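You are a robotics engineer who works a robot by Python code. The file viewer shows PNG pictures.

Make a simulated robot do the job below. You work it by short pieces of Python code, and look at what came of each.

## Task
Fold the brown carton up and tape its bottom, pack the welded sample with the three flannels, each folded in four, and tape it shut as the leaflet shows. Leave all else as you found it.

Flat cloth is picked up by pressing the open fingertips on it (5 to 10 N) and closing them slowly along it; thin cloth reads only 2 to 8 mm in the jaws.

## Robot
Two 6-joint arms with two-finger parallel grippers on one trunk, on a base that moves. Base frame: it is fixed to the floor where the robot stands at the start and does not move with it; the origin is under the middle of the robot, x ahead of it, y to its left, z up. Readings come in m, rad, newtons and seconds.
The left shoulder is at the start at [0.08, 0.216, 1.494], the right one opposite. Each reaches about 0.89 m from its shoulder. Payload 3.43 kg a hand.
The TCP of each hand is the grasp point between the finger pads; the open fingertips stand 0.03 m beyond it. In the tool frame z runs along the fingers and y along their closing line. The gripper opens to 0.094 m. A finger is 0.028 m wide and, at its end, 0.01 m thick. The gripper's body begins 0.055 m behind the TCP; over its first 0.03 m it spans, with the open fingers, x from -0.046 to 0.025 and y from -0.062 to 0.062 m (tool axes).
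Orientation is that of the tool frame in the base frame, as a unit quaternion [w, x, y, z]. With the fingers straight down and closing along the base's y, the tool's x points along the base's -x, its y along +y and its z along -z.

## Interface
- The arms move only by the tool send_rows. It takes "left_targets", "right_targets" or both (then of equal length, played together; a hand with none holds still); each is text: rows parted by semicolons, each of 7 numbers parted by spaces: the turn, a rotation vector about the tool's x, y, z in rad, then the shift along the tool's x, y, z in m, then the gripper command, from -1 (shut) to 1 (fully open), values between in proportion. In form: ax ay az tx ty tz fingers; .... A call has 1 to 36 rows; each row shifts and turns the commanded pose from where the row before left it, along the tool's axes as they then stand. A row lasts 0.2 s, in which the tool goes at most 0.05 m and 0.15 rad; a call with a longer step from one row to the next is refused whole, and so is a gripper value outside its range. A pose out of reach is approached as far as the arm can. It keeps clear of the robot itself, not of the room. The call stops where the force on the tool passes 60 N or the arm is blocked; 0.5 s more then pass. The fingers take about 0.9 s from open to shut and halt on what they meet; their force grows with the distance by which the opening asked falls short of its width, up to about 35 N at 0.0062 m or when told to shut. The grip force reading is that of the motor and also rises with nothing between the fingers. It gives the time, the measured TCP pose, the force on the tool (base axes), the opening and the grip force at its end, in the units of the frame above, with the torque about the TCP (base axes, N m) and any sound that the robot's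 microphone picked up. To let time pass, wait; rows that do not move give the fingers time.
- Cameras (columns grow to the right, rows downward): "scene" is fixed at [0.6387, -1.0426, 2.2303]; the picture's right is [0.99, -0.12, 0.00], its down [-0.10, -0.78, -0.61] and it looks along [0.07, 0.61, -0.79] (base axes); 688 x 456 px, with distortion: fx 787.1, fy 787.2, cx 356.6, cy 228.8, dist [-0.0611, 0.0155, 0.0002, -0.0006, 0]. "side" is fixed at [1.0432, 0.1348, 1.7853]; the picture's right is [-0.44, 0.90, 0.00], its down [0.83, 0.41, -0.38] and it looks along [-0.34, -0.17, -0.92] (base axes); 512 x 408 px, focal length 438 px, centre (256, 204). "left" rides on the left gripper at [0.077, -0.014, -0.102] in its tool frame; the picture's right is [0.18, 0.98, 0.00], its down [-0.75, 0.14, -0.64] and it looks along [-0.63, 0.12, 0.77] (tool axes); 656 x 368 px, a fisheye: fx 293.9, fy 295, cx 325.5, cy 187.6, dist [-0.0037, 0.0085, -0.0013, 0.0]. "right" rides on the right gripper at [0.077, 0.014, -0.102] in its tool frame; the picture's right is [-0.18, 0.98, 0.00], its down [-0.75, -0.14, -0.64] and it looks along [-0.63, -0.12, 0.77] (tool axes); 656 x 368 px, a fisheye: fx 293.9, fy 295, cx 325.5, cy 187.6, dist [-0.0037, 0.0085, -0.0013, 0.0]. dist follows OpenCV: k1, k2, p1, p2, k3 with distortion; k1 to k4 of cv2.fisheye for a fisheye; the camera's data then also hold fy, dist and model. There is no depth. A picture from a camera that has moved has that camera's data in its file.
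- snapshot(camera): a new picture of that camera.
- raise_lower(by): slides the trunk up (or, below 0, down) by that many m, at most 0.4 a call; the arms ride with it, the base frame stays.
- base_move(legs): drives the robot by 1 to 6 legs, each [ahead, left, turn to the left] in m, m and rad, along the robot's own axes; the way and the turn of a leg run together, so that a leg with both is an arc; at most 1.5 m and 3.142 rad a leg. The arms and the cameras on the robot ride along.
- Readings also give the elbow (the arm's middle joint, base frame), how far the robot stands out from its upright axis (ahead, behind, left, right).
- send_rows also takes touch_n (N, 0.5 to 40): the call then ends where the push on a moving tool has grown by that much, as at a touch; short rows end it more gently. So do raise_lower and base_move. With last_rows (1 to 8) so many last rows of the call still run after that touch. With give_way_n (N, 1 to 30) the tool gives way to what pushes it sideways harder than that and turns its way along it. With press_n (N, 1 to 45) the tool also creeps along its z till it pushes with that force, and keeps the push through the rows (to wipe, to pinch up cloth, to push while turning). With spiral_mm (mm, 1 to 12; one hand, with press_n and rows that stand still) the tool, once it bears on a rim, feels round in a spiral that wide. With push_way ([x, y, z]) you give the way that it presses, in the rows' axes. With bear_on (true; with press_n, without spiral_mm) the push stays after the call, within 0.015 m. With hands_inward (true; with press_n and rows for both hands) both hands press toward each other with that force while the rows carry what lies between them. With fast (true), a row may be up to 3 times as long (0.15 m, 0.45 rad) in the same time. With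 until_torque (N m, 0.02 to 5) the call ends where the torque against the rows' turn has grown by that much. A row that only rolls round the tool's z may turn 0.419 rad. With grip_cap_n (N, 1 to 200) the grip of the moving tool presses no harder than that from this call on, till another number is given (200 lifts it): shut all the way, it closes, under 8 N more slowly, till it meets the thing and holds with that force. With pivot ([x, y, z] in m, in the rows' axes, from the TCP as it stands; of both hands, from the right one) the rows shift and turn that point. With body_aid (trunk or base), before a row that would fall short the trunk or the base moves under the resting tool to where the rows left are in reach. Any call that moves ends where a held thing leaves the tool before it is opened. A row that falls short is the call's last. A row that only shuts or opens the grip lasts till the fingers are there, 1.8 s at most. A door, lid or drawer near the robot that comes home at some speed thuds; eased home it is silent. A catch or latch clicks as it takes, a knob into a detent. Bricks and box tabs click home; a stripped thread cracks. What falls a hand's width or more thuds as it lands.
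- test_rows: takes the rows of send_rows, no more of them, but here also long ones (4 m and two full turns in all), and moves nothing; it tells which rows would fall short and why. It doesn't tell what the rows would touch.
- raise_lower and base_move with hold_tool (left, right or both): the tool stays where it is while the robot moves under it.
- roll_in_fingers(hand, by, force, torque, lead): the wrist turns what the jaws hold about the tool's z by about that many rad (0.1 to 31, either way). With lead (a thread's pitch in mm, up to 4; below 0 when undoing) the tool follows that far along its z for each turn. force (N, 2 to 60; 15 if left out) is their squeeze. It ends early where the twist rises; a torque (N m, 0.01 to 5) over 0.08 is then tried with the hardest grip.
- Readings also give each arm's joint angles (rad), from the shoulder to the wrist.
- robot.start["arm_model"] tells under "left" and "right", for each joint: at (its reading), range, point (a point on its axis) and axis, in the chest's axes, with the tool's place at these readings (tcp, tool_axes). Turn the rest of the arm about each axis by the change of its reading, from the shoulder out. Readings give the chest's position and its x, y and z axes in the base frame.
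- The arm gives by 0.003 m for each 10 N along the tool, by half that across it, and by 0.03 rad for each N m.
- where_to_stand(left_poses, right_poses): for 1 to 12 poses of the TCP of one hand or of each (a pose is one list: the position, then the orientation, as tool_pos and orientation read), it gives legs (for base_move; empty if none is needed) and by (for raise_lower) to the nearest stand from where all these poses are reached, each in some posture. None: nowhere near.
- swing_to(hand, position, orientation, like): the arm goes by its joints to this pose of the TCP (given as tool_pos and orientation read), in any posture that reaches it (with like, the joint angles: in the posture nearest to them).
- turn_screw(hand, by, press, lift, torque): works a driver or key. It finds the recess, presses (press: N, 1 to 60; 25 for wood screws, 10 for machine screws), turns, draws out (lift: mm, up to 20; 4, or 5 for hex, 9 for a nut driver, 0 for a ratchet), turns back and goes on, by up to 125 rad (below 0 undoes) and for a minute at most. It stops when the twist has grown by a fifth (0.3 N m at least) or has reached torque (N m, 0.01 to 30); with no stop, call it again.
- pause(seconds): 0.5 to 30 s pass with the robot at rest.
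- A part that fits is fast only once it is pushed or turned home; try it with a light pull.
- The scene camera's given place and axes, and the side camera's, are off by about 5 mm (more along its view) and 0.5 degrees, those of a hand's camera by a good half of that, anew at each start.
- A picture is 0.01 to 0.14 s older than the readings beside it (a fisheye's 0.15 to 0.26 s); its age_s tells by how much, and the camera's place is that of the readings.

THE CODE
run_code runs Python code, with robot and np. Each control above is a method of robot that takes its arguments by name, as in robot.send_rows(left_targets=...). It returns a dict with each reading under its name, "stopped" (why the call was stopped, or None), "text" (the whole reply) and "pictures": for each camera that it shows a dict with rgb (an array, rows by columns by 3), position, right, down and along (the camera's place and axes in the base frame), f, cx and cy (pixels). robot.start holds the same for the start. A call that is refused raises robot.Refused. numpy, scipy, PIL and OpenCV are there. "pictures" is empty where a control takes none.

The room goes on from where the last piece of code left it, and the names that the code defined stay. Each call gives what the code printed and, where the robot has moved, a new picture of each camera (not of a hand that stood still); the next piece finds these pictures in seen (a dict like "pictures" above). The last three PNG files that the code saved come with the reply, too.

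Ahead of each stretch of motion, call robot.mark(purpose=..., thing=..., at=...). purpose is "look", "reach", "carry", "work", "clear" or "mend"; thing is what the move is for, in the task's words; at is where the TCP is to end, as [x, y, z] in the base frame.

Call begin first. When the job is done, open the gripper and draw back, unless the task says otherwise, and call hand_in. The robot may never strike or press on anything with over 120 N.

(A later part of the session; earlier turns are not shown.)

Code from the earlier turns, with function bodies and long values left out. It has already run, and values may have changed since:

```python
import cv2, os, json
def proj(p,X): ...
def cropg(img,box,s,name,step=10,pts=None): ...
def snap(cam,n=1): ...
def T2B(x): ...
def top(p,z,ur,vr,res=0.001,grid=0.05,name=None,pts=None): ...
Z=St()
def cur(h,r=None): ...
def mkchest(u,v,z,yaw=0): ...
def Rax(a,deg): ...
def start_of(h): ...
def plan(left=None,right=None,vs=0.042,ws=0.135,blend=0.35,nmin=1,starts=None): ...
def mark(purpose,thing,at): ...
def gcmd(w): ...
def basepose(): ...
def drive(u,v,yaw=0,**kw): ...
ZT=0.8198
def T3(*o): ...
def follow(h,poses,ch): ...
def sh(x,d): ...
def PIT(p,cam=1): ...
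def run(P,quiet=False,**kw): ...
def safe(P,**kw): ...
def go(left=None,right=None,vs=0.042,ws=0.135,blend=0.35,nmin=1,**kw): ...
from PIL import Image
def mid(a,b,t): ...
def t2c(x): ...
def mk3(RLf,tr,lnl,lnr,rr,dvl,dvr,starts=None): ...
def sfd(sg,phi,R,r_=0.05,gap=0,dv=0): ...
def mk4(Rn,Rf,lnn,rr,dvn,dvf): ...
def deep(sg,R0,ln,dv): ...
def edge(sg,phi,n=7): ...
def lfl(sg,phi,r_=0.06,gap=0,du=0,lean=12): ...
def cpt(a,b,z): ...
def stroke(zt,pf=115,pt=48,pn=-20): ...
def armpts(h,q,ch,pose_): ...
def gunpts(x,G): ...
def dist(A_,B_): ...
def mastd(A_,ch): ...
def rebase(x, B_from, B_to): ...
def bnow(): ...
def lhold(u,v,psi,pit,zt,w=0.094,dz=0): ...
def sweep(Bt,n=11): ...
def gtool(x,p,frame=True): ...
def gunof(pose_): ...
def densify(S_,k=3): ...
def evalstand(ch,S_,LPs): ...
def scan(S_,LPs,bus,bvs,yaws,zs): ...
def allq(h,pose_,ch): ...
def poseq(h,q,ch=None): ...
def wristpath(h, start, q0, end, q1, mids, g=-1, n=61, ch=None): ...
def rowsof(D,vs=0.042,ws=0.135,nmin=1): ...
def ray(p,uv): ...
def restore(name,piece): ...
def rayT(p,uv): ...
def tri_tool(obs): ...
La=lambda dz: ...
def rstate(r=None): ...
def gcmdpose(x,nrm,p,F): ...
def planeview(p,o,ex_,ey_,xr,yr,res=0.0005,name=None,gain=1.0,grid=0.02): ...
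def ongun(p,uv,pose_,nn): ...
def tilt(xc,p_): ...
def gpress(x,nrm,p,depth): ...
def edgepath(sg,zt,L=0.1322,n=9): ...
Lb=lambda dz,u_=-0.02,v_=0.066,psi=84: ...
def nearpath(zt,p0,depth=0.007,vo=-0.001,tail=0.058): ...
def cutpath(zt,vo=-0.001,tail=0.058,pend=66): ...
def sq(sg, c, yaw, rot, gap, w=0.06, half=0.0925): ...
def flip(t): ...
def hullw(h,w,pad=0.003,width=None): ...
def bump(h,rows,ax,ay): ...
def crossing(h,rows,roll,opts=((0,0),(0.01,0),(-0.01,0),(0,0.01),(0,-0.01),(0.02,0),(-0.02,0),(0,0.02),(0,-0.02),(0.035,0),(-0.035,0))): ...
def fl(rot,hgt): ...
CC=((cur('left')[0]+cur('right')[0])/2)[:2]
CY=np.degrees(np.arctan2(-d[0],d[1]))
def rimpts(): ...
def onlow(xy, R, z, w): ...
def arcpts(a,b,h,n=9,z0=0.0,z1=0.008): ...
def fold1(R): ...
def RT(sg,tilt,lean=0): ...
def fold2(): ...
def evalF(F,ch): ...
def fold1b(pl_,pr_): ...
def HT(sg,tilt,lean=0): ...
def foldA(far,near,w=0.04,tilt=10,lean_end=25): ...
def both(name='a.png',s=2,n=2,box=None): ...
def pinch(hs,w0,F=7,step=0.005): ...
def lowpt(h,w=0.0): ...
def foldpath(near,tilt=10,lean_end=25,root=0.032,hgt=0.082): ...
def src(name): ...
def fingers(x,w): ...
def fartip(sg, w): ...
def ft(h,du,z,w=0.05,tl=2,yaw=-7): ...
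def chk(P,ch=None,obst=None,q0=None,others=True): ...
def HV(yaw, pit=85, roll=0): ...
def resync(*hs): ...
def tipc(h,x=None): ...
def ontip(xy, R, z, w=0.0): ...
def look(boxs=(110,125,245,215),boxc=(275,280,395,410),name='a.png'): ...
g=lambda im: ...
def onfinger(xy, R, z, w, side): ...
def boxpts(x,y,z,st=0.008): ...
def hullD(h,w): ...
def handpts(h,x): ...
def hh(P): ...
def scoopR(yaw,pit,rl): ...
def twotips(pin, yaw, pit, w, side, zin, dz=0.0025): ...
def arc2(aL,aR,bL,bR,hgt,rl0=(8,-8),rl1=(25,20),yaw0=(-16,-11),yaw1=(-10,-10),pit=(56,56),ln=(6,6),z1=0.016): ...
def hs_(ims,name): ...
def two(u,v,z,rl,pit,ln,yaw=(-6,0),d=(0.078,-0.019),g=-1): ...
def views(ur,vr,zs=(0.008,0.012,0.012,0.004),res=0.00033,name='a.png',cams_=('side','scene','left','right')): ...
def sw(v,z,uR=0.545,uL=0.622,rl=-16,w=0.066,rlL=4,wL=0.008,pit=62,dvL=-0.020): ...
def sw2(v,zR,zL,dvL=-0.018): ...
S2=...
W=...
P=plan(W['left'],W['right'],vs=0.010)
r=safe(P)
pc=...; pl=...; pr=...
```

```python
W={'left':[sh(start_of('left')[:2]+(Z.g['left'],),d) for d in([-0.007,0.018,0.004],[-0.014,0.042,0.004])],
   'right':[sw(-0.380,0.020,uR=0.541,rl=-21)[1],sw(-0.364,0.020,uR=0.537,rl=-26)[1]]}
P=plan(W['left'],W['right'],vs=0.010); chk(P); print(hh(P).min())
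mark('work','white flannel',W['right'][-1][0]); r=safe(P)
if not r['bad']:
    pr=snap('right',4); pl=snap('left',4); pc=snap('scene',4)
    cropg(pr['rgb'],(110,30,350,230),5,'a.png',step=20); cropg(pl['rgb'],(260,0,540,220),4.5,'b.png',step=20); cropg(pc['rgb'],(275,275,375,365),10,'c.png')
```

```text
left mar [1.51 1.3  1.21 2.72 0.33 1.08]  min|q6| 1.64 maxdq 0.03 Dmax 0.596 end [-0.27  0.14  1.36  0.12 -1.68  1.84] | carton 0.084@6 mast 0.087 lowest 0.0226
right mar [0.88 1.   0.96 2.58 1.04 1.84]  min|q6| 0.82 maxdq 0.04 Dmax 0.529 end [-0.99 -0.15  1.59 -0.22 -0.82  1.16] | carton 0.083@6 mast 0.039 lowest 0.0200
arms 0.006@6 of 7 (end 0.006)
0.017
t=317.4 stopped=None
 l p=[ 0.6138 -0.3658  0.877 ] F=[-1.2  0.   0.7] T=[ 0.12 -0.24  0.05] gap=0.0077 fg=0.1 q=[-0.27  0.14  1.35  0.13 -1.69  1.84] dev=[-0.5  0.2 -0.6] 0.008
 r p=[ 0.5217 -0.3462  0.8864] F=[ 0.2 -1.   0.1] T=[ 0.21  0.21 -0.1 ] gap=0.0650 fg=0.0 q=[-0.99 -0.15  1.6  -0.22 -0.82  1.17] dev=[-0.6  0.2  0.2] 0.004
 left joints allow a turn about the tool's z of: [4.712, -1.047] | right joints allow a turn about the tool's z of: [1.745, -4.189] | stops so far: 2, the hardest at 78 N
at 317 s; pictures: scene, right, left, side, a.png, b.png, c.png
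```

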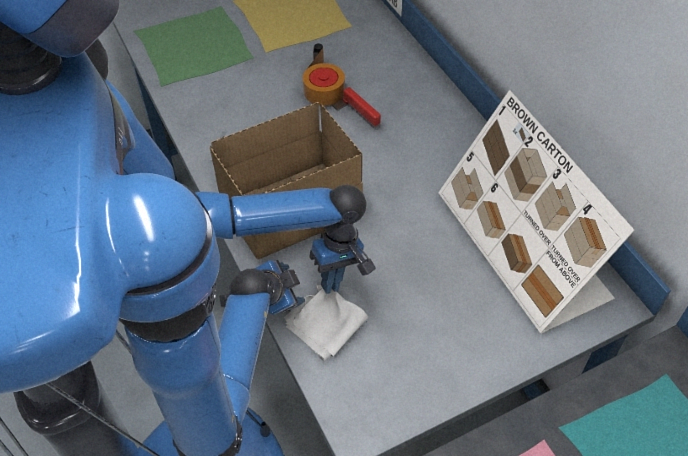

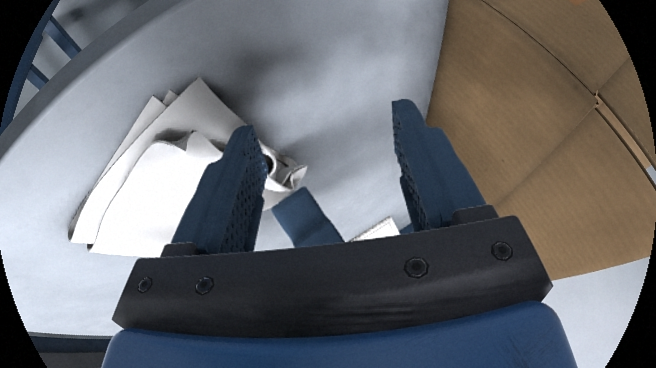

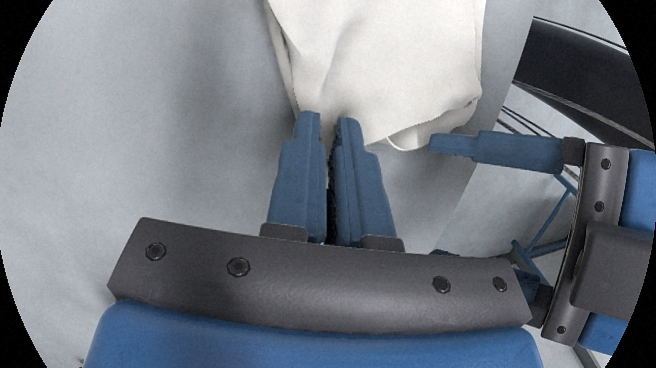

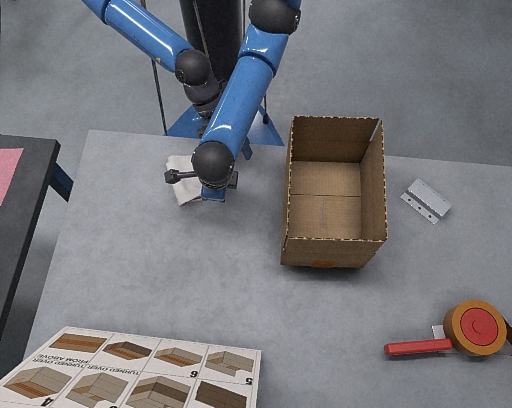

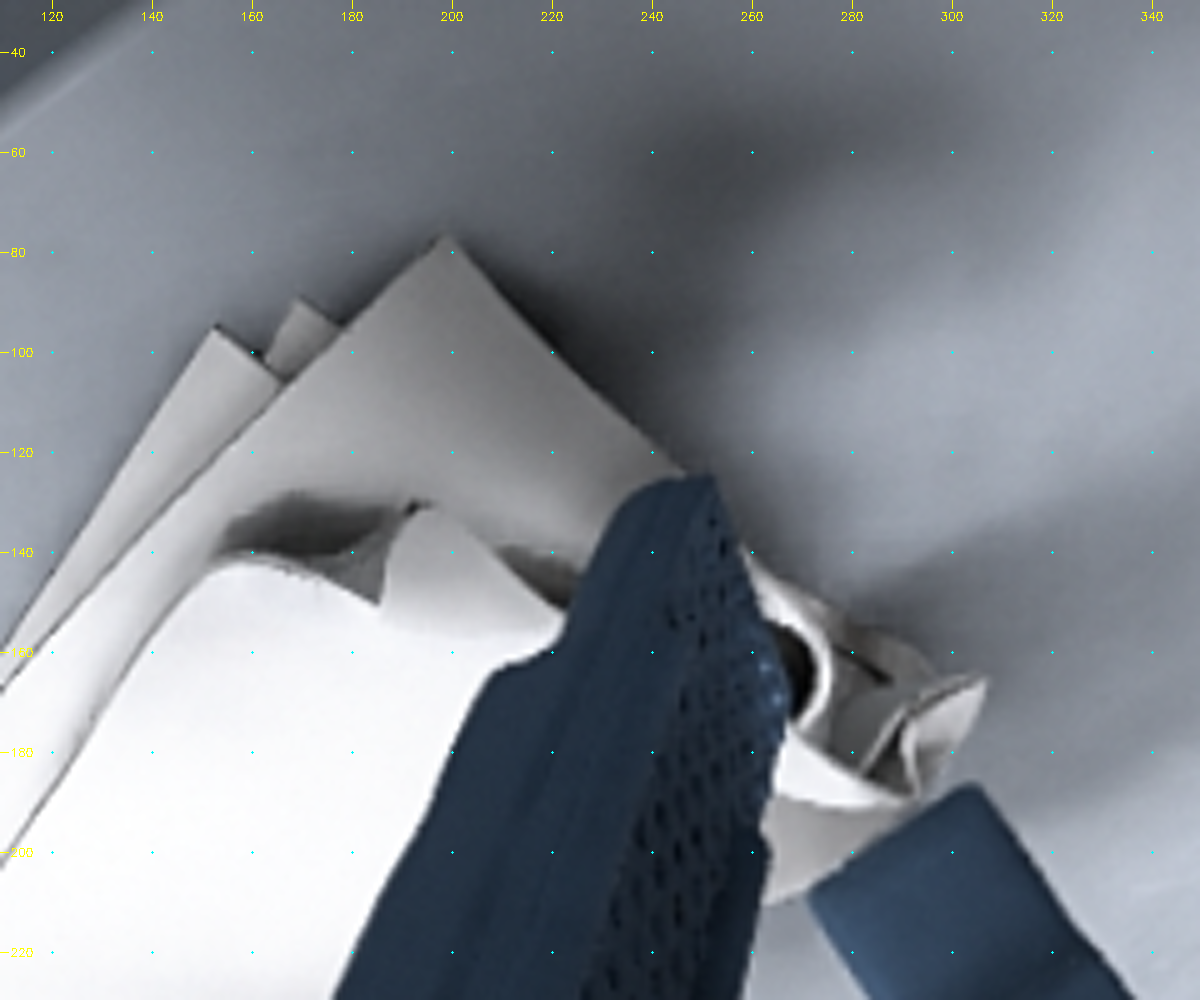

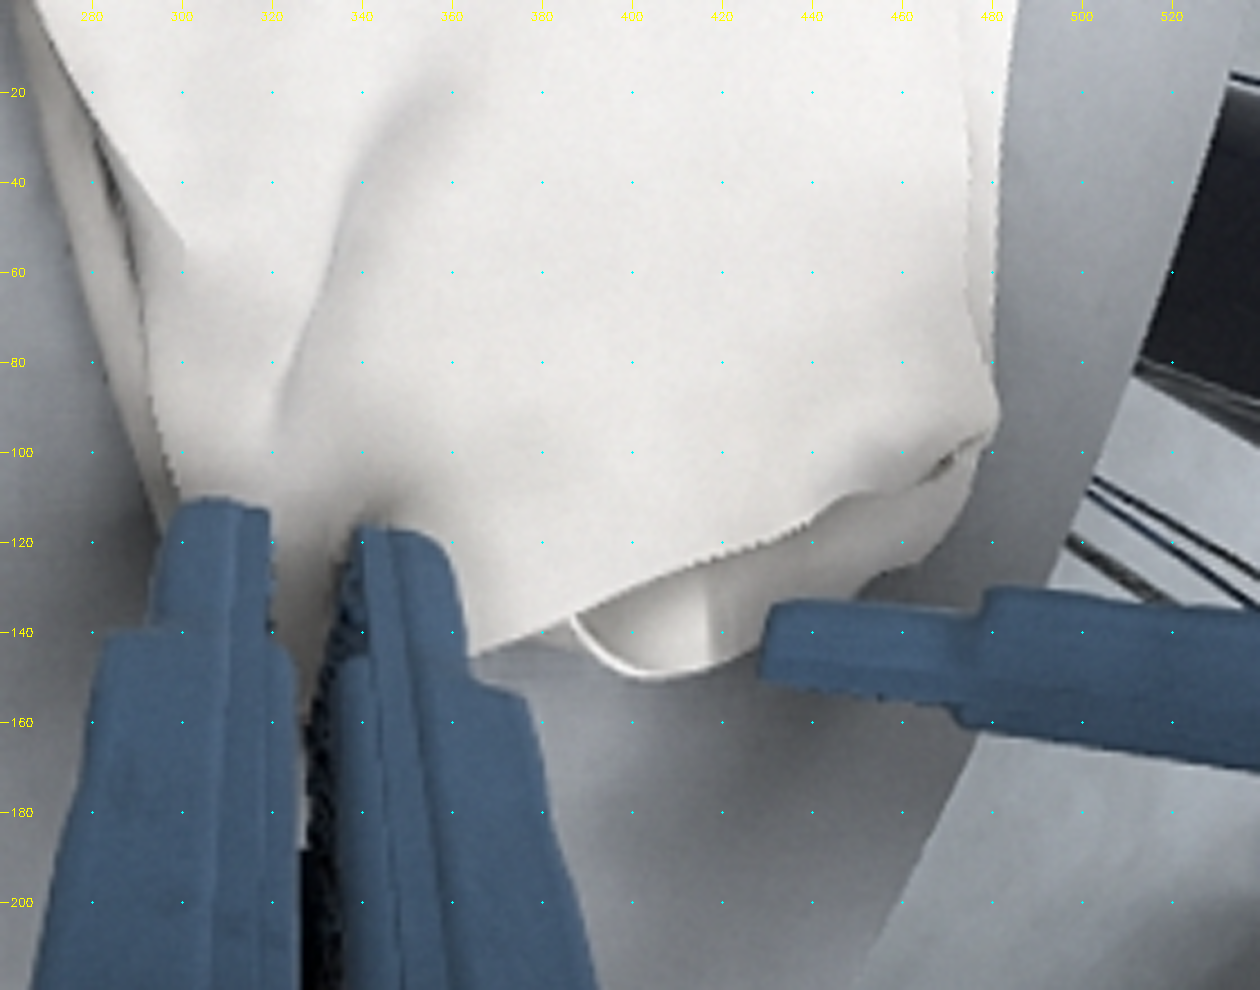

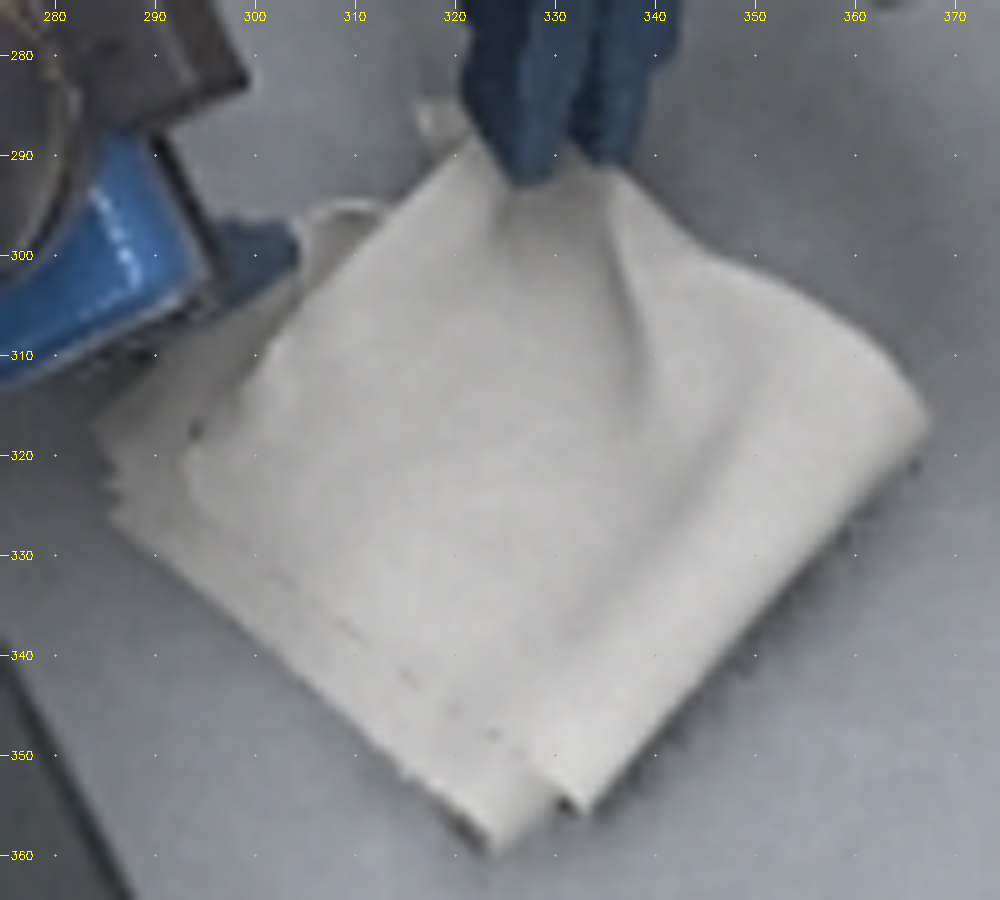

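```python
def cw(x,y=0): return (np.array([*CC[:2],0])+Rax('z',CY)@np.array([x,y,0]))[:2]
print(CC,CY)
def laypath(sg,zf,x1=-0.028,hang=0.09,tl=8,leans=(42,30,20,12,6),y=0.0):
    # hand sg (+1 left, -1 right); cloth trails toward the far wall; zf = height of what it is laid on
    X=[(0.085,0.215+hang),(0.082,zf+hang+0.05),(0.074,zf+hang),(0.03,zf+hang*0.52),(x1,zf+0.012)]
    return [ontip(cw(x,y),Rax('z',CY)@HT(sg,tl,l),ZT+z,0) for (x,z),l in zip(X,leans)]
def incart(h,X,w=0.01):
    # smallest clearance to the carton's inside (below the rim)
    o=[]
    for x in X:
        A=(handpts(h,x[:2]+(gcmd(w) if x[2]<=-1 else x[2],))-[*CC[:2],ZT])@Rax('z',CY); A=A[A[:,2]<0.206]
        o.append([0.128-A[:,0].max(),0.128+A[:,0].min(),0.087-A[:,1].max(),0.087+A[:,1].min()] if len(A) else [9]*4)
    return np.min(o,0).round(3)
LPth=laypath(-1,0.008); D_=plan(right=LPth[1:],starts={'right':LPth[0]})['right']; print('far near left right',incart('right',D_))
for ub in(0.10,0.14,0.19):
    for vb in(-0.12,-0.06,0.0):
        ch=mkchest(ub,vb,1.50,0); m,Q=follow('right',[x[:2] for x in [LPth[0]]+D_],ch)
        Ls=laypath(1,0.02); m2,Q2=follow('left',[x[:2] for x in Ls],ch)
        m3,_=follow('left',[(np.array([0.58,0.125,ZT+0.035]),Rax('z',-37)@HT(1,0,0))],ch)
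        print(ub,vb,'right %.2f'%m, None if Q is None else (np.abs(Q[:,4]).max().round(2),Q[:,0].min().round(2)),'left %.2f'%m2,'sample %.2f'%m3)
```

```text
[ 0.6323 -0.1169] 1.3557191122132035
far near left right [0.028 0.023 0.009 0.007]
0.1 -0.12 right 0.58 (np.float64(1.43), np.float64(-0.47)) left 0.57 sample 0.60
0.1 -0.06 right 0.57 (np.float64(1.44), np.float64(-0.34)) left 0.58 sample 0.60
0.1 0.0 right 0.56 (np.float64(1.44), np.float64(-0.19)) left 0.33 sample 0.61
0.14 -0.12 right 0.53 (np.float64(1.47), np.float64(-0.51)) left 0.52 sample 0.57
0.14 -0.06 right 0.50 (np.float64(1.47), np.float64(-0.37)) left 0.53 sample 0.57
0.14 0.0 right 0.45 (np.float64(1.48), np.float64(-0.21)) left 0.54 sample 0.58
0.19 -0.12 right 0.45 (np.float64(1.52), np.float64(-0.59)) left 0.44 sample 0.56
0.19 -0.06 right 0.36 (np.float64(1.51), np.float64(-0.43)) left 0.47 sample 0.56
0.19 0.0 right 0.30 (np.float64(1.5), np.float64(-0.24)) left 0.47 sample 0.56
at 317 s; pictures: none, as the robot has not moved
```

```python
resync()
YW=22; dvv=(Rax('z',YW)@np.array([0,1,0]))[:2]; duu=(Rax('z',YW)@np.array([1,0,0]))[:2]
sp=np.array([0.590,-0.484]); pinR=sp+dvv*0.040-duu*0.014
GR=twotips(pinR,YW,87,0.046,1,ZT+0.009,dz=0.006)
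print([(f[f[:,2].argmin()]-[0,0,ZT]).round(4) for f in fingers(GR,0.046)])
LP=(np.array([0.66,-0.22,1.125]),Rax('v',-48)@Rax('z',-20)@HT(1,0,0),gcmd(0.06))
c0=cur('left'); WL=[(c0[0]+[0.012,0.005,0.07],mid(c0[1],LP[1],0.15),gcmd(0.02)),(np.array([0.66,-0.31,1.08]),mid(c0[1],LP[1],0.7),gcmd(0.05)),LP]
c1=cur('right'); WR=[(c1[0]+[-0.008,-0.012,0.025],c1[1],gcmd(0.06)),(np.array([0.525,-0.43,0.91]),mid(c1[1],GR[1],0.4),gcmd(0.05)),sh(GR,[0,0,0.04]),sh(GR,[0,0,0.02])]
P=plan(WL,WR); chk(P); print(hh(P))
mark('reach','white flannel',GR[0]); r=safe(P)
if not r['bad']:
    pr=snap('right',4); ptsR=[f[f[:,2].argmin()] for f in fingers(GR,0.046)]
    hs_([top(p,ZT+0.008,(0.47,0.68),(-0.55,-0.33),0.00033,0.02,pts=ptsR) for p in(pr,snap('side',4))],'a.png')
```

```text
[array([ 0.5617, -0.4512,  0.009 ]), array([ 0.5814, -0.5001,  0.0031])]
left mar [1.58 0.91 0.21 2.73 0.22 1.16]  min|q6| 1.28 maxdq 0.16 Dmax 0.564 end [ 0.09 -0.25  2.36  0.07 -1.28  1.14] | carton 0.048@8 mast 0.055 lowest 0.0389
right mar [0.88 0.91 0.76 2.65 0.51 1.84]  min|q6| 0.84 maxdq 0.20 Dmax 0.546 end [-0.51  0.02  1.51  0.11 -1.47  0.11] | carton 0.087@0 mast 0.039 lowest 0.0231
arms 0.009@0 of 11 (end 0.161)
[0.02  0.023 0.029 0.04  0.06  0.078 0.099 0.123 0.148 0.178 0.195]
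t=320.1 stopped=None
 l p=[ 0.6614 -0.2188  1.1253] F=[0.4 0.2 0.1] T=[-0.05 -0.4   0.09] gap=0.0586 fg=0.1 q=[ 0.1  -0.24  2.36  0.08 -1.28  1.13] dev=[1.4 1.2 0.3] 0.003
 r p=[ 0.5832 -0.4725  0.8767] F=[-0.1  0.1  0.2] T=[0.08 0.04 0.01] gap=0.0470 fg=0.1 q=[-0.51  0.02  1.52  0.11 -1.47  0.12] dev=[-0.3 -0.4  0.3] 0.008
 left joints allow a turn about the tool's z of: [4.014, -1.745] | right joints allow a turn about the tool's z of: [2.793, -2.967] | stops so far: 2, the hardest at 78 N
at 320 s; pictures: scene, right, left, side, a.png
```

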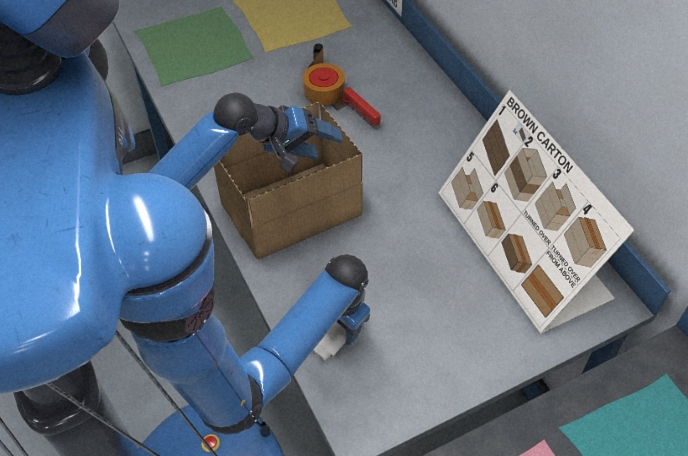

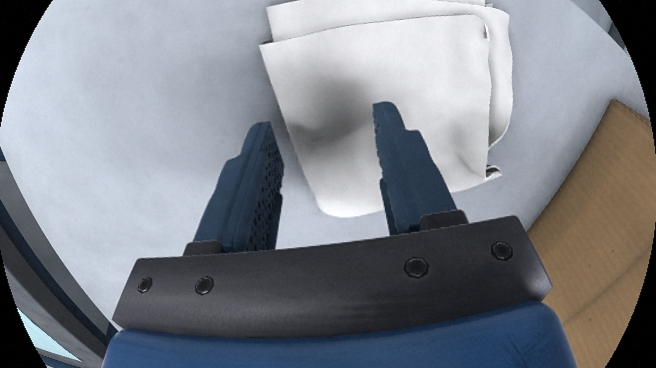

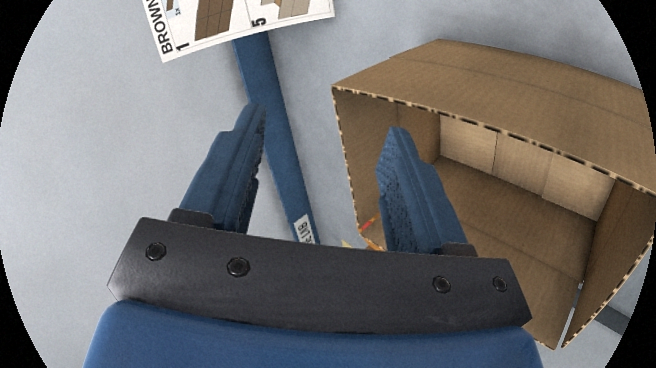

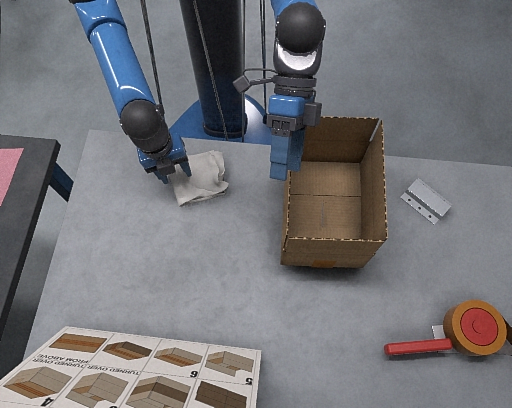

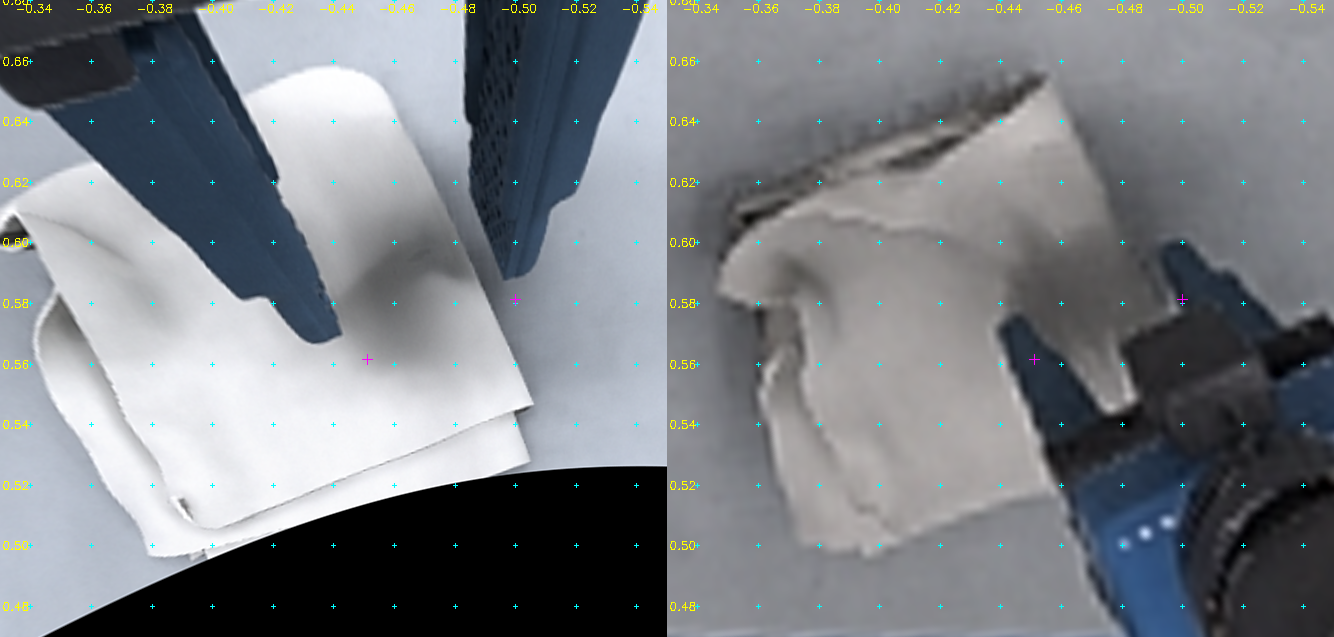

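```python
r=go(right=[GR],vs=0.012,quiet=True)
ws=[0.046]*2+[0.040,0.034,0.028,0.022,0.016]; dzs=[0.006]*2+[0.0058,0.0055,0.005,0.0045,0.004]
PR=[twotips(pinR,YW,87,w,1,ZT+0.009,dz=d) for w,d in zip(ws,dzs)]; PR+=[PR[-1][:2]+(-1,)]*2
if not r['bad']: r=run({'right':PR},press_n=6)
print([(f[f[:,2].argmin()]-[0,0,ZT]).round(4) for f in fingers(cur('right'),r['right_finger_gap'])])
Image.fromarray(cv2.resize(snap('right',3)['rgb'][0:230,220:560],None,fx=3.6,fy=3.6,interpolation=cv2.INTER_CUBIC)).save('a.png'); look(name='b.png',boxs=(135,130,245,215),boxc=(275,275,385,370))
```

```text
t=323.6 stopped=None
 r p=[ 0.5788 -0.4599  0.853 ] F=[-0.4 -0.7  3.4] T=[ 0.07 -0.06  0.07] gap=0.0088 fg=35.0 q=[-0.5   0.03  1.41  0.19 -1.38  0.08]
 right joints allow a turn about the tool's z of: [2.793, -2.967] | stops so far: 2, the hardest at 78 N
[array([ 0.563 , -0.4541,  0.0042]), array([ 0.5689, -0.4686,  0.0016])]
at 324 s; pictures: scene, right, side, a.png, b.png
```

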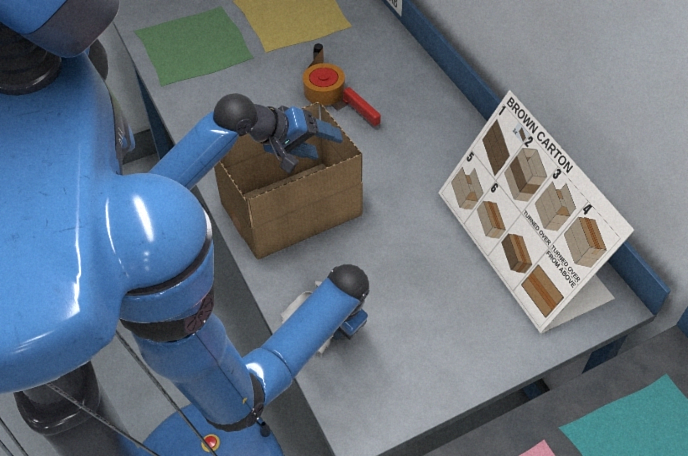

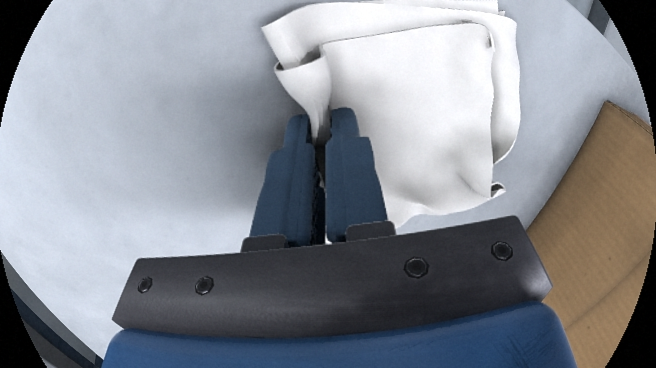

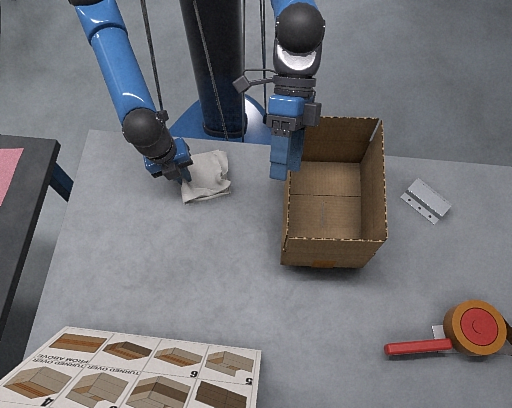

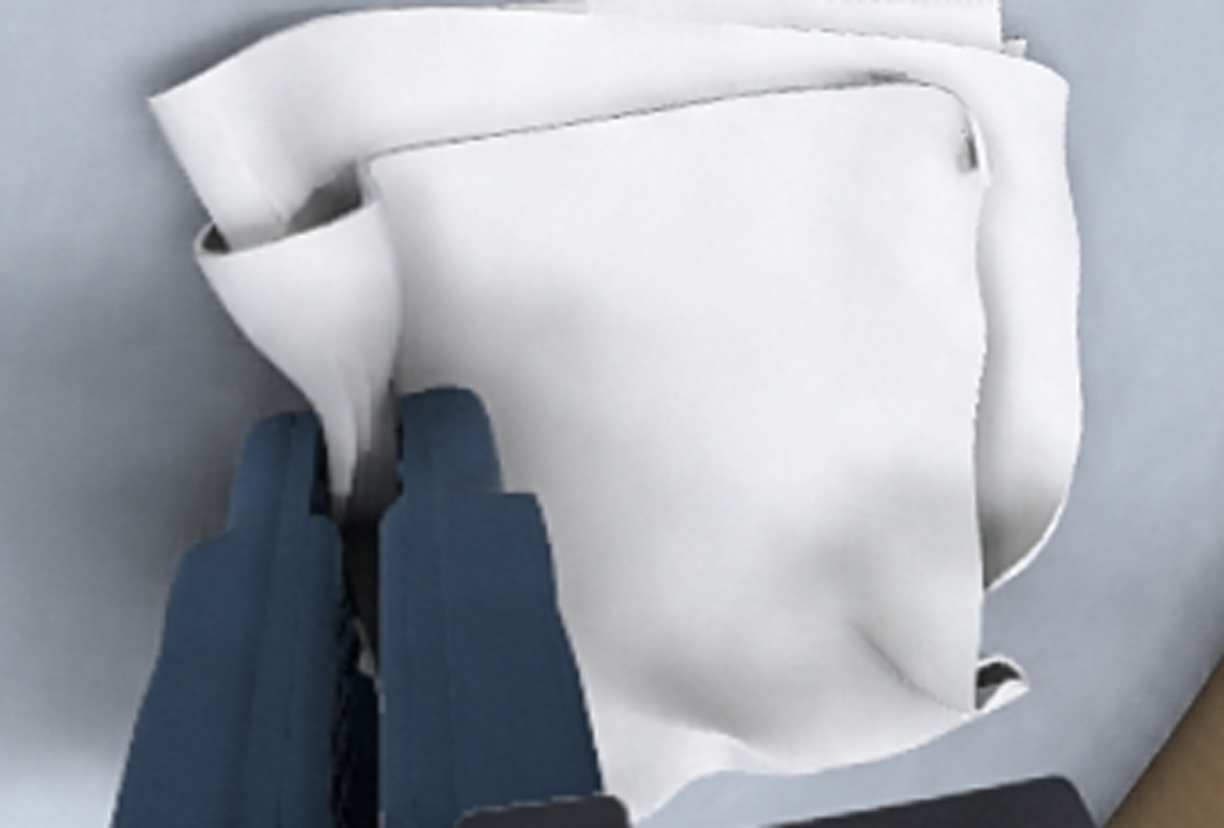

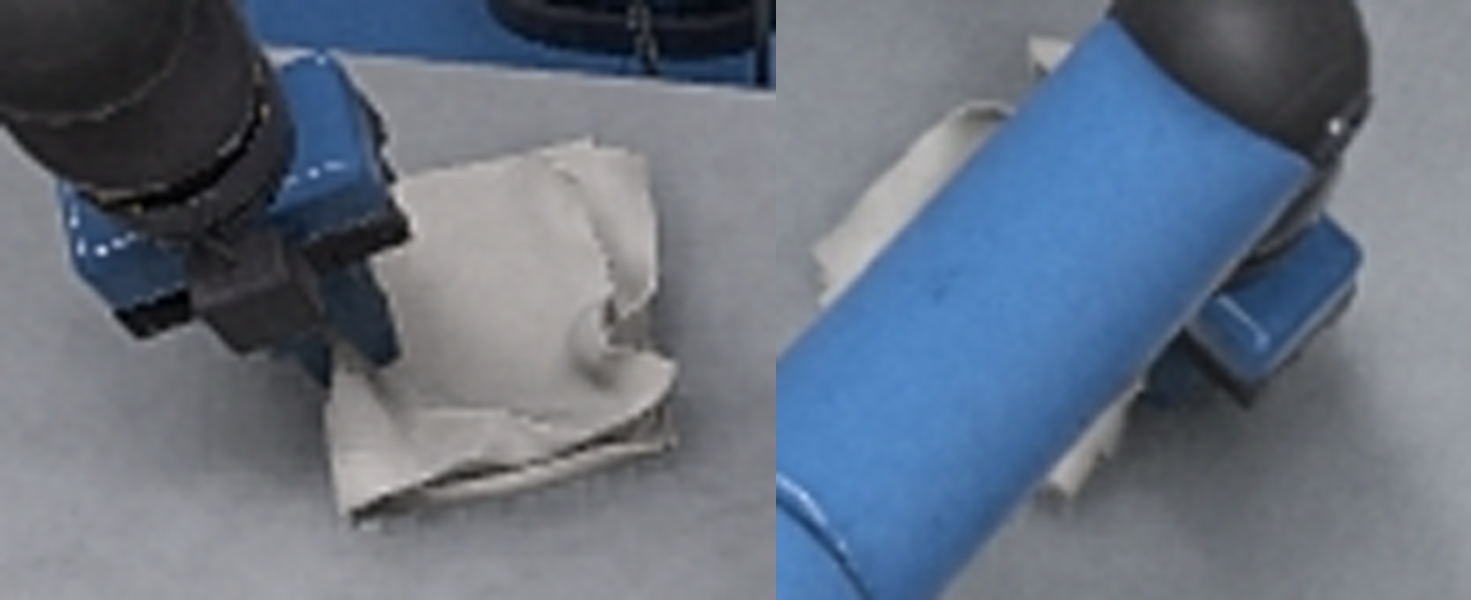

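```python
t0=tipc('right')[:2]
W=[ontip(t0+dvv*0.008,HV(22,86,9),ZT+0.03),ontip(t0+dvv*0.035,HV(18,82,4),ZT+0.085),ontip(t0+dvv*0.04+[0.02,-0.01],HV(5,75,0),ZT+0.15)]
P=plan(right=W,vs=0.022); chk(P)
mark('carry','white flannel',W[-1][0]); r=safe(P)
Image.fromarray(cv2.resize(snap('right',3)['rgb'][0:230,170:510],None,fx=3.6,fy=3.6,interpolation=cv2.INTER_CUBIC)).save('a.png'); look(name='b.png',boxs=(125,110,245,215),boxc=(275,245,395,370))
```

```text
right mar [1.11 1.14 0.66 2.68 0.3  2.37]  min|q6| 1.39 maxdq 0.07 Dmax 0.560 end [-0.76  0.    1.91 -0.16 -1.71  0.63] | carton 0.147@6 mast 0.060 lowest 0.0088
arms 0.063@9 of 10 (end 0.063)
t=326.0 stopped=None
 r p=[ 0.5751 -0.4275  1.0005] F=[-1.9  0.8 -1.1] T=[-0.24 -0.2   0.16] gap=0.0037 fg=18.4 q=[-0.76  0.    1.9  -0.16 -1.71  0.63] dev=[-0.2  0.  -1.9] 0.006
 right joints allow a turn about the tool's z of: [2.269, -3.491] | stops so far: 2, the hardest at 78 N
at 327 s; pictures: scene, right, side, a.png, b.png
```

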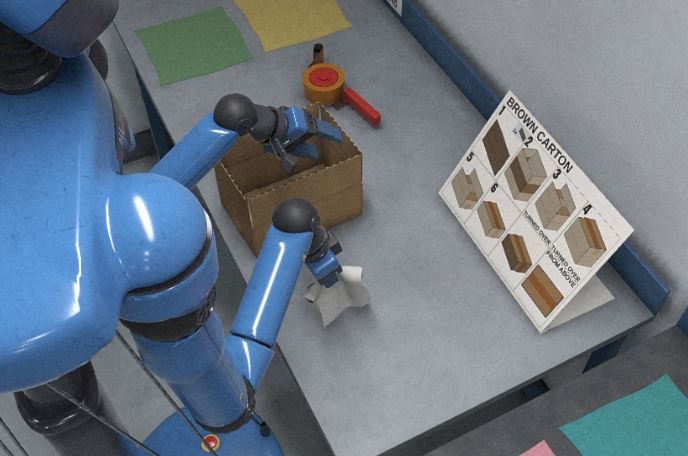

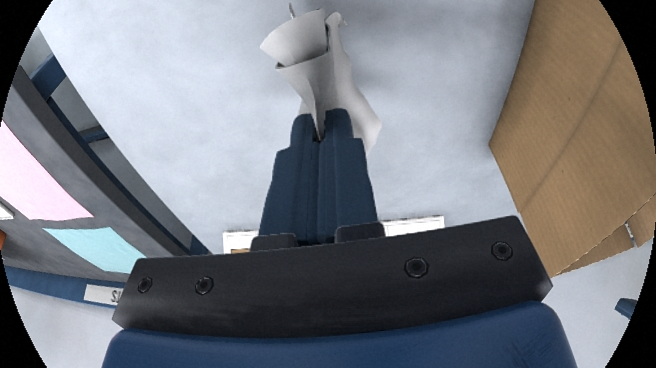

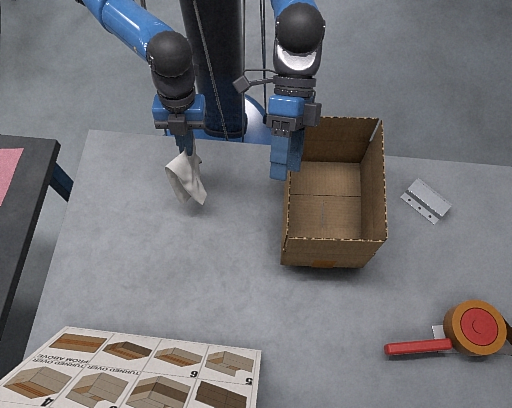

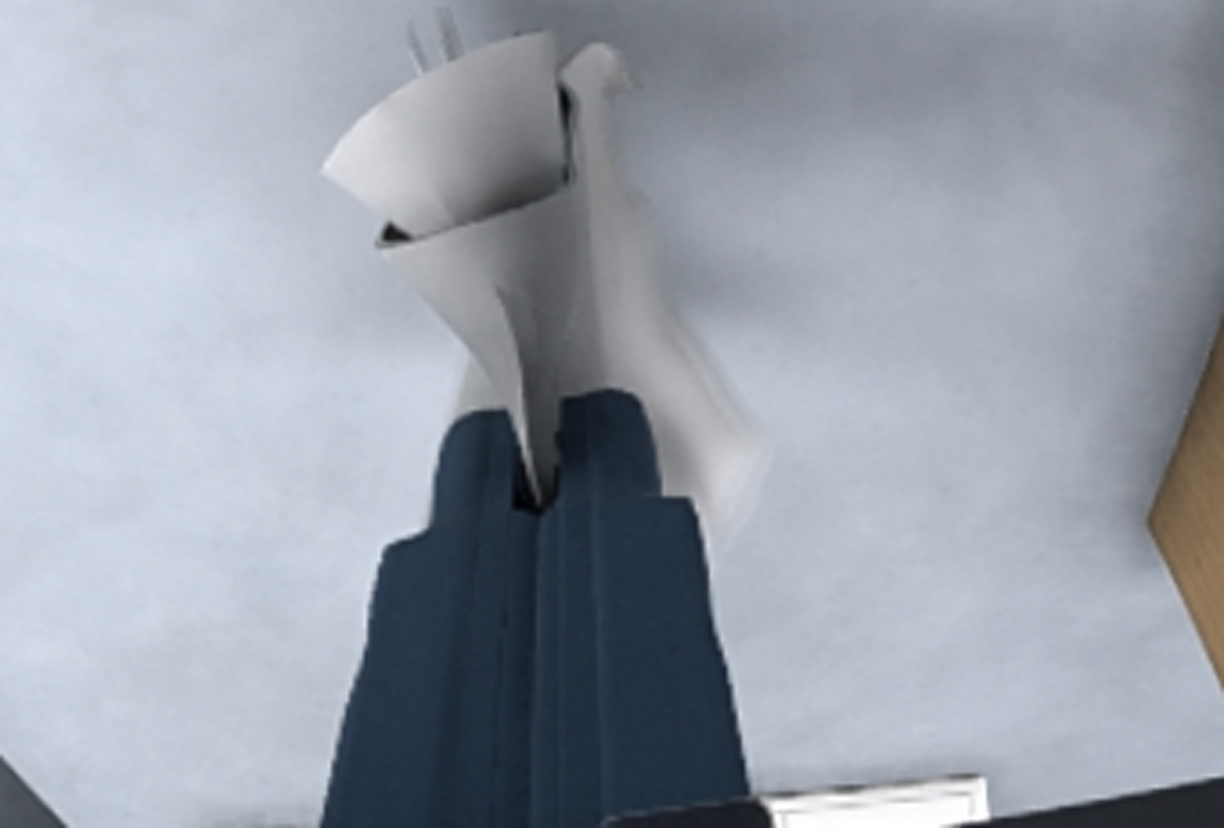

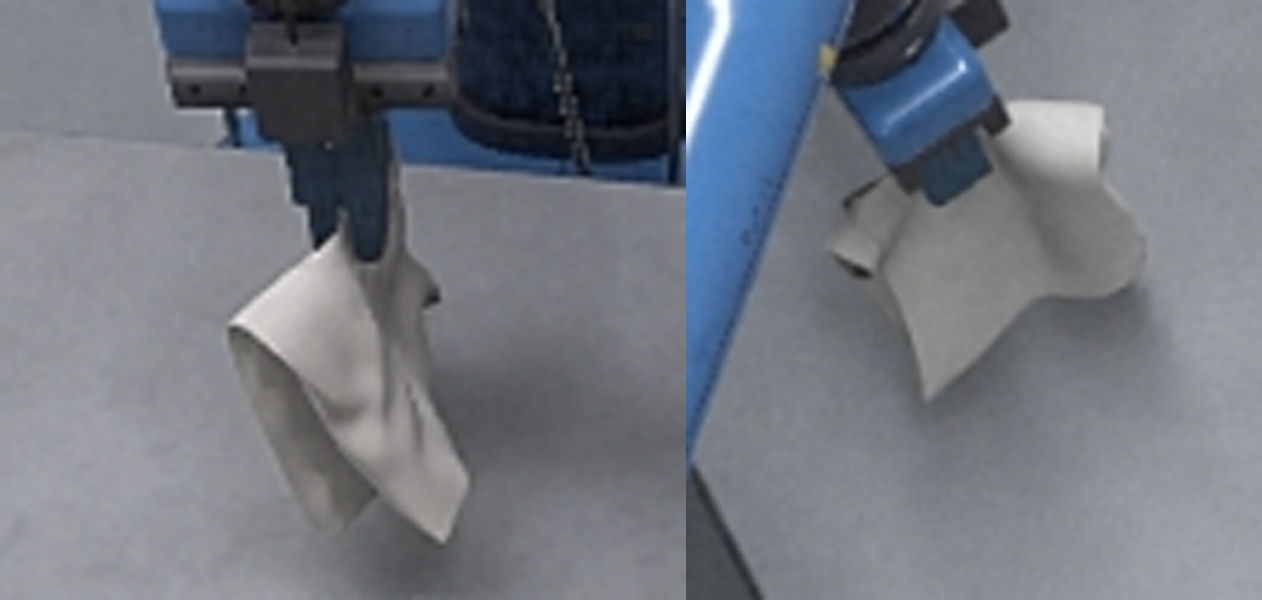

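```python
resync('right')
B_=np.array([0.16,-0.07]); dB=np.r_[B_-basepose()[0],0]; print(dB)
LPth=laypath(-1,0.008,hang=0.108); C0=sh(LPth[0],-dB)
c=cur('right'); W=[(np.array([0.65,-0.47,1.09]),Rax('z',-45)@Rax('u',3)@Rax('v',0)@PIT(90)@np.eye(3),-1),C0]
W[0]=(W[0][0],mid(c[1],C0[1],0.5),-1)
P=plan(right=W,vs=0.03,ws=0.11); chk(P)
mark('carry','white flannel',LPth[0][0]); r=safe(P)
if not r['bad']:
    r=drive(*B_,0)
    ps=snap('side',4); Image.fromarray(cv2.resize(ps['rgb'][90:290,250:470],None,fx=5,fy=5,interpolation=cv2.INTER_CUBIC)).save('a.png')
```

```text
[-0.03    0.3862  0.    ]
right mar [1.12 1.15 0.41 2.7  0.31 1.05]  min|q6| 1.58 maxdq 0.09 Dmax 0.453 end [-0.42  0.16  2.15 -0.16 -1.58  1.96] | carton 0.156@0 mast 0.061 lowest 0.1519
arms 0.066@0 of 18 (end 0.127)
t=331.4 stopped=None
 r p=[ 0.7283 -0.5047  1.173 ] F=[-1.8 -0.2 -0.1] T=[ 0.12 -0.01  0.1 ] gap=0.0034 fg=35.2 q=[-0.42  0.16  2.15 -0.16 -1.58  1.96] dev=[ 0.9 -0.1 -0.1] 0.004
 right joints allow a turn about the tool's z of: [1.047, -4.887] | stops so far: 2, the hardest at 78 N
t=334.9 stopped=None
 l p=[0.6337 0.1736 1.125 ] F=[ 0.3 -0.5  0.8] T=[0.14 0.04 0.21] gap=0.0586 fg=0.1 q=[ 0.1  -0.24  2.35  0.07 -1.28  1.14]
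 r p=[ 0.6996 -0.1123  1.1729] F=[0.4 1.  0.1] T=[0.06 0.14 0.04] gap=0.0034 fg=35.0 q=[-0.42  0.16  2.15 -0.16 -1.58  1.96]
 stops so far: 2, the hardest at 78 N
base (array([ 0.1607, -0.0625]), np.float64(-0.00548807037291793)) [ 0.1607 -0.0636  1.4903]
at 335 s; pictures: scene, right, left, side, a.png
```

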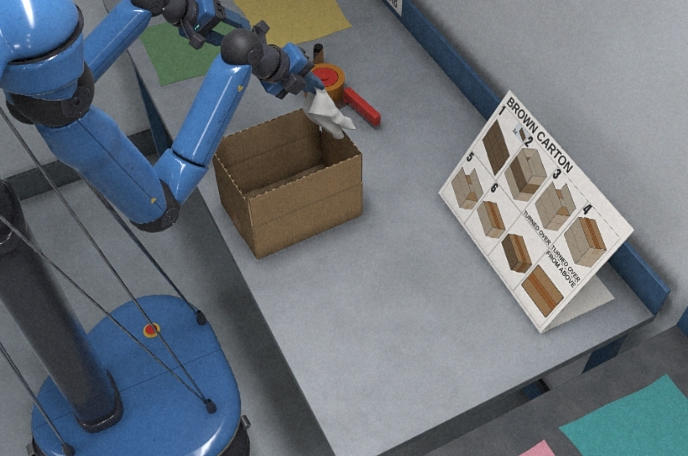

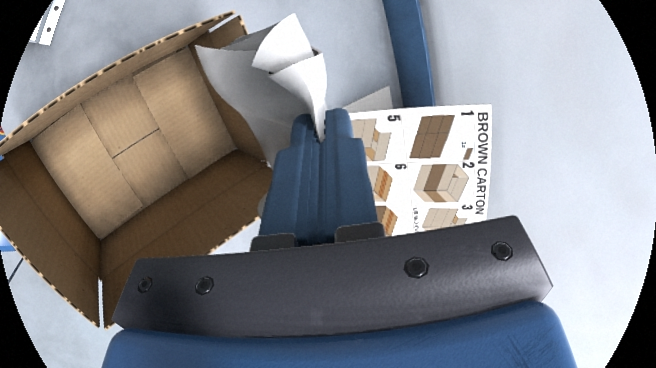

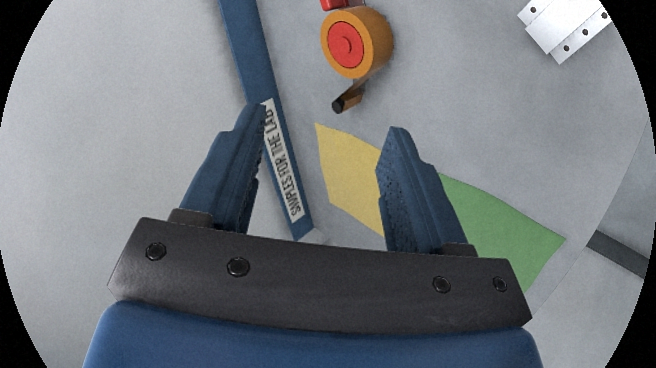

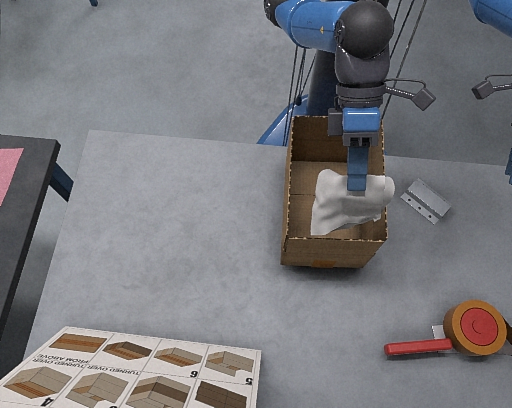

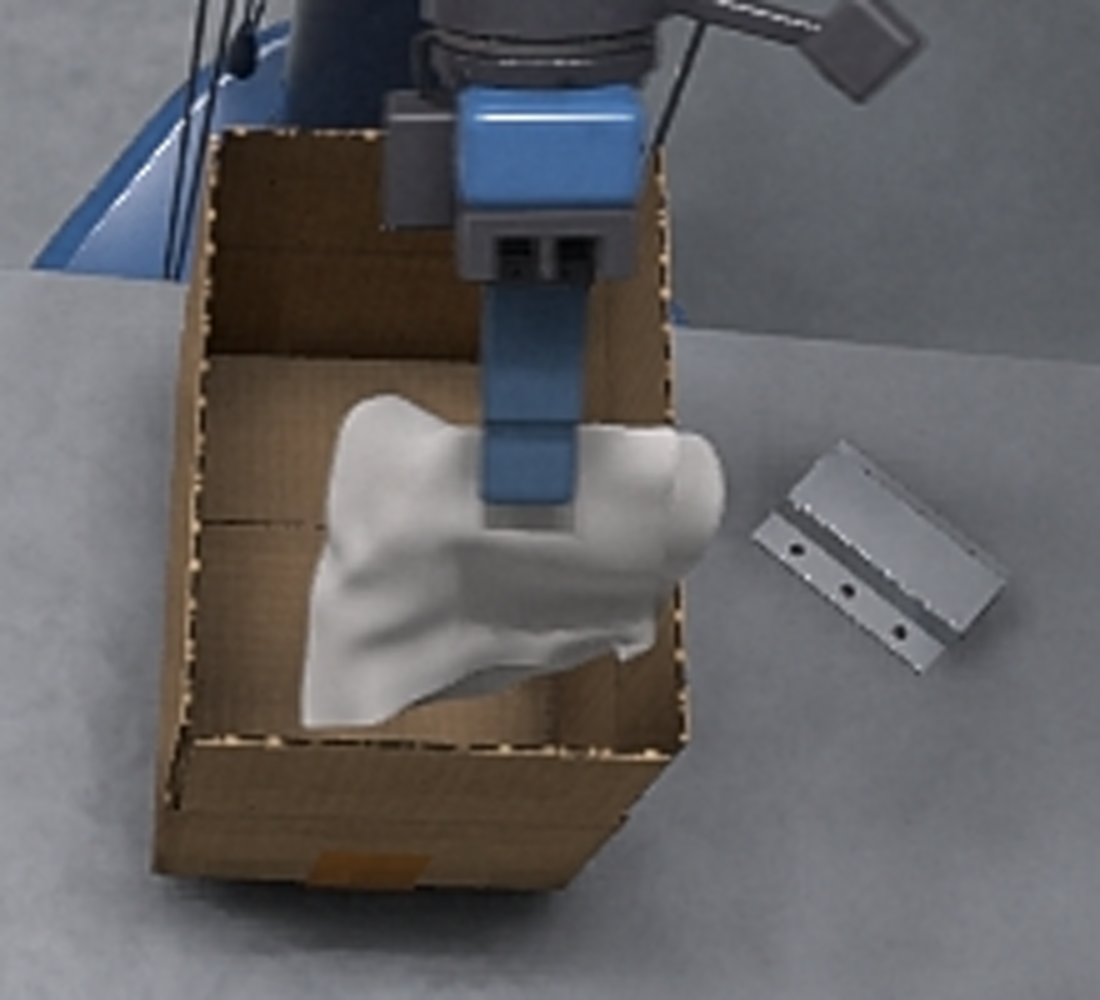

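```python
def drawc(p,name,s=2,extra=None,box=None):
    im=cv2.resize(p['rgb'],None,fx=s,fy=s,interpolation=cv2.INTER_CUBIC)
    for z,a,b in((1.022,0.130,0.090),(ZT+0.008,0.128,0.087),(0.934,0.128,0.087)):
        for x,y in[(x,y) for x in np.linspace(-a,a,9) for y in(-b,b)]+[(x,y) for x in(-a,a) for y in np.linspace(-b,b,7)]:
            q=(proj(p,T2B(np.array([*cw(x,y),z])))+0.5)*s-0.5; cv2.circle(im,(int(round(q[0])),int(round(q[1]))),2,(0,255,255) if z>1 else (255,0,255) if z<0.9 else (0,255,0),-1)
    if extra is not None:
        for X in extra: q=(proj(p,T2B(X))+0.5)*s-0.5; cv2.drawMarker(im,(int(q[0]),int(q[1])),(255,0,0),0,12,1)
    if box: im=im[box[1]*s:box[3]*s,box[0]*s:box[2]*s]
    Image.fromarray(im).save(name)
pr=snap('right',4); pc=snap('scene',4); drawc(pr,'a.png',3,box=(0,0,400,350)); drawc(pc,'b.png',6,box=(200,70,380,270),extra=[tipc('right')]); drawc(ps,'c.png',5,box=(260,100,420,280),extra=[tipc('right')])
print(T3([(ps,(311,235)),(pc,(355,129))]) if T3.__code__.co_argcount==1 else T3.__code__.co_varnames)
```

```text
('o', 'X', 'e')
at 335 s; pictures: a.png, b.png, c.png
```

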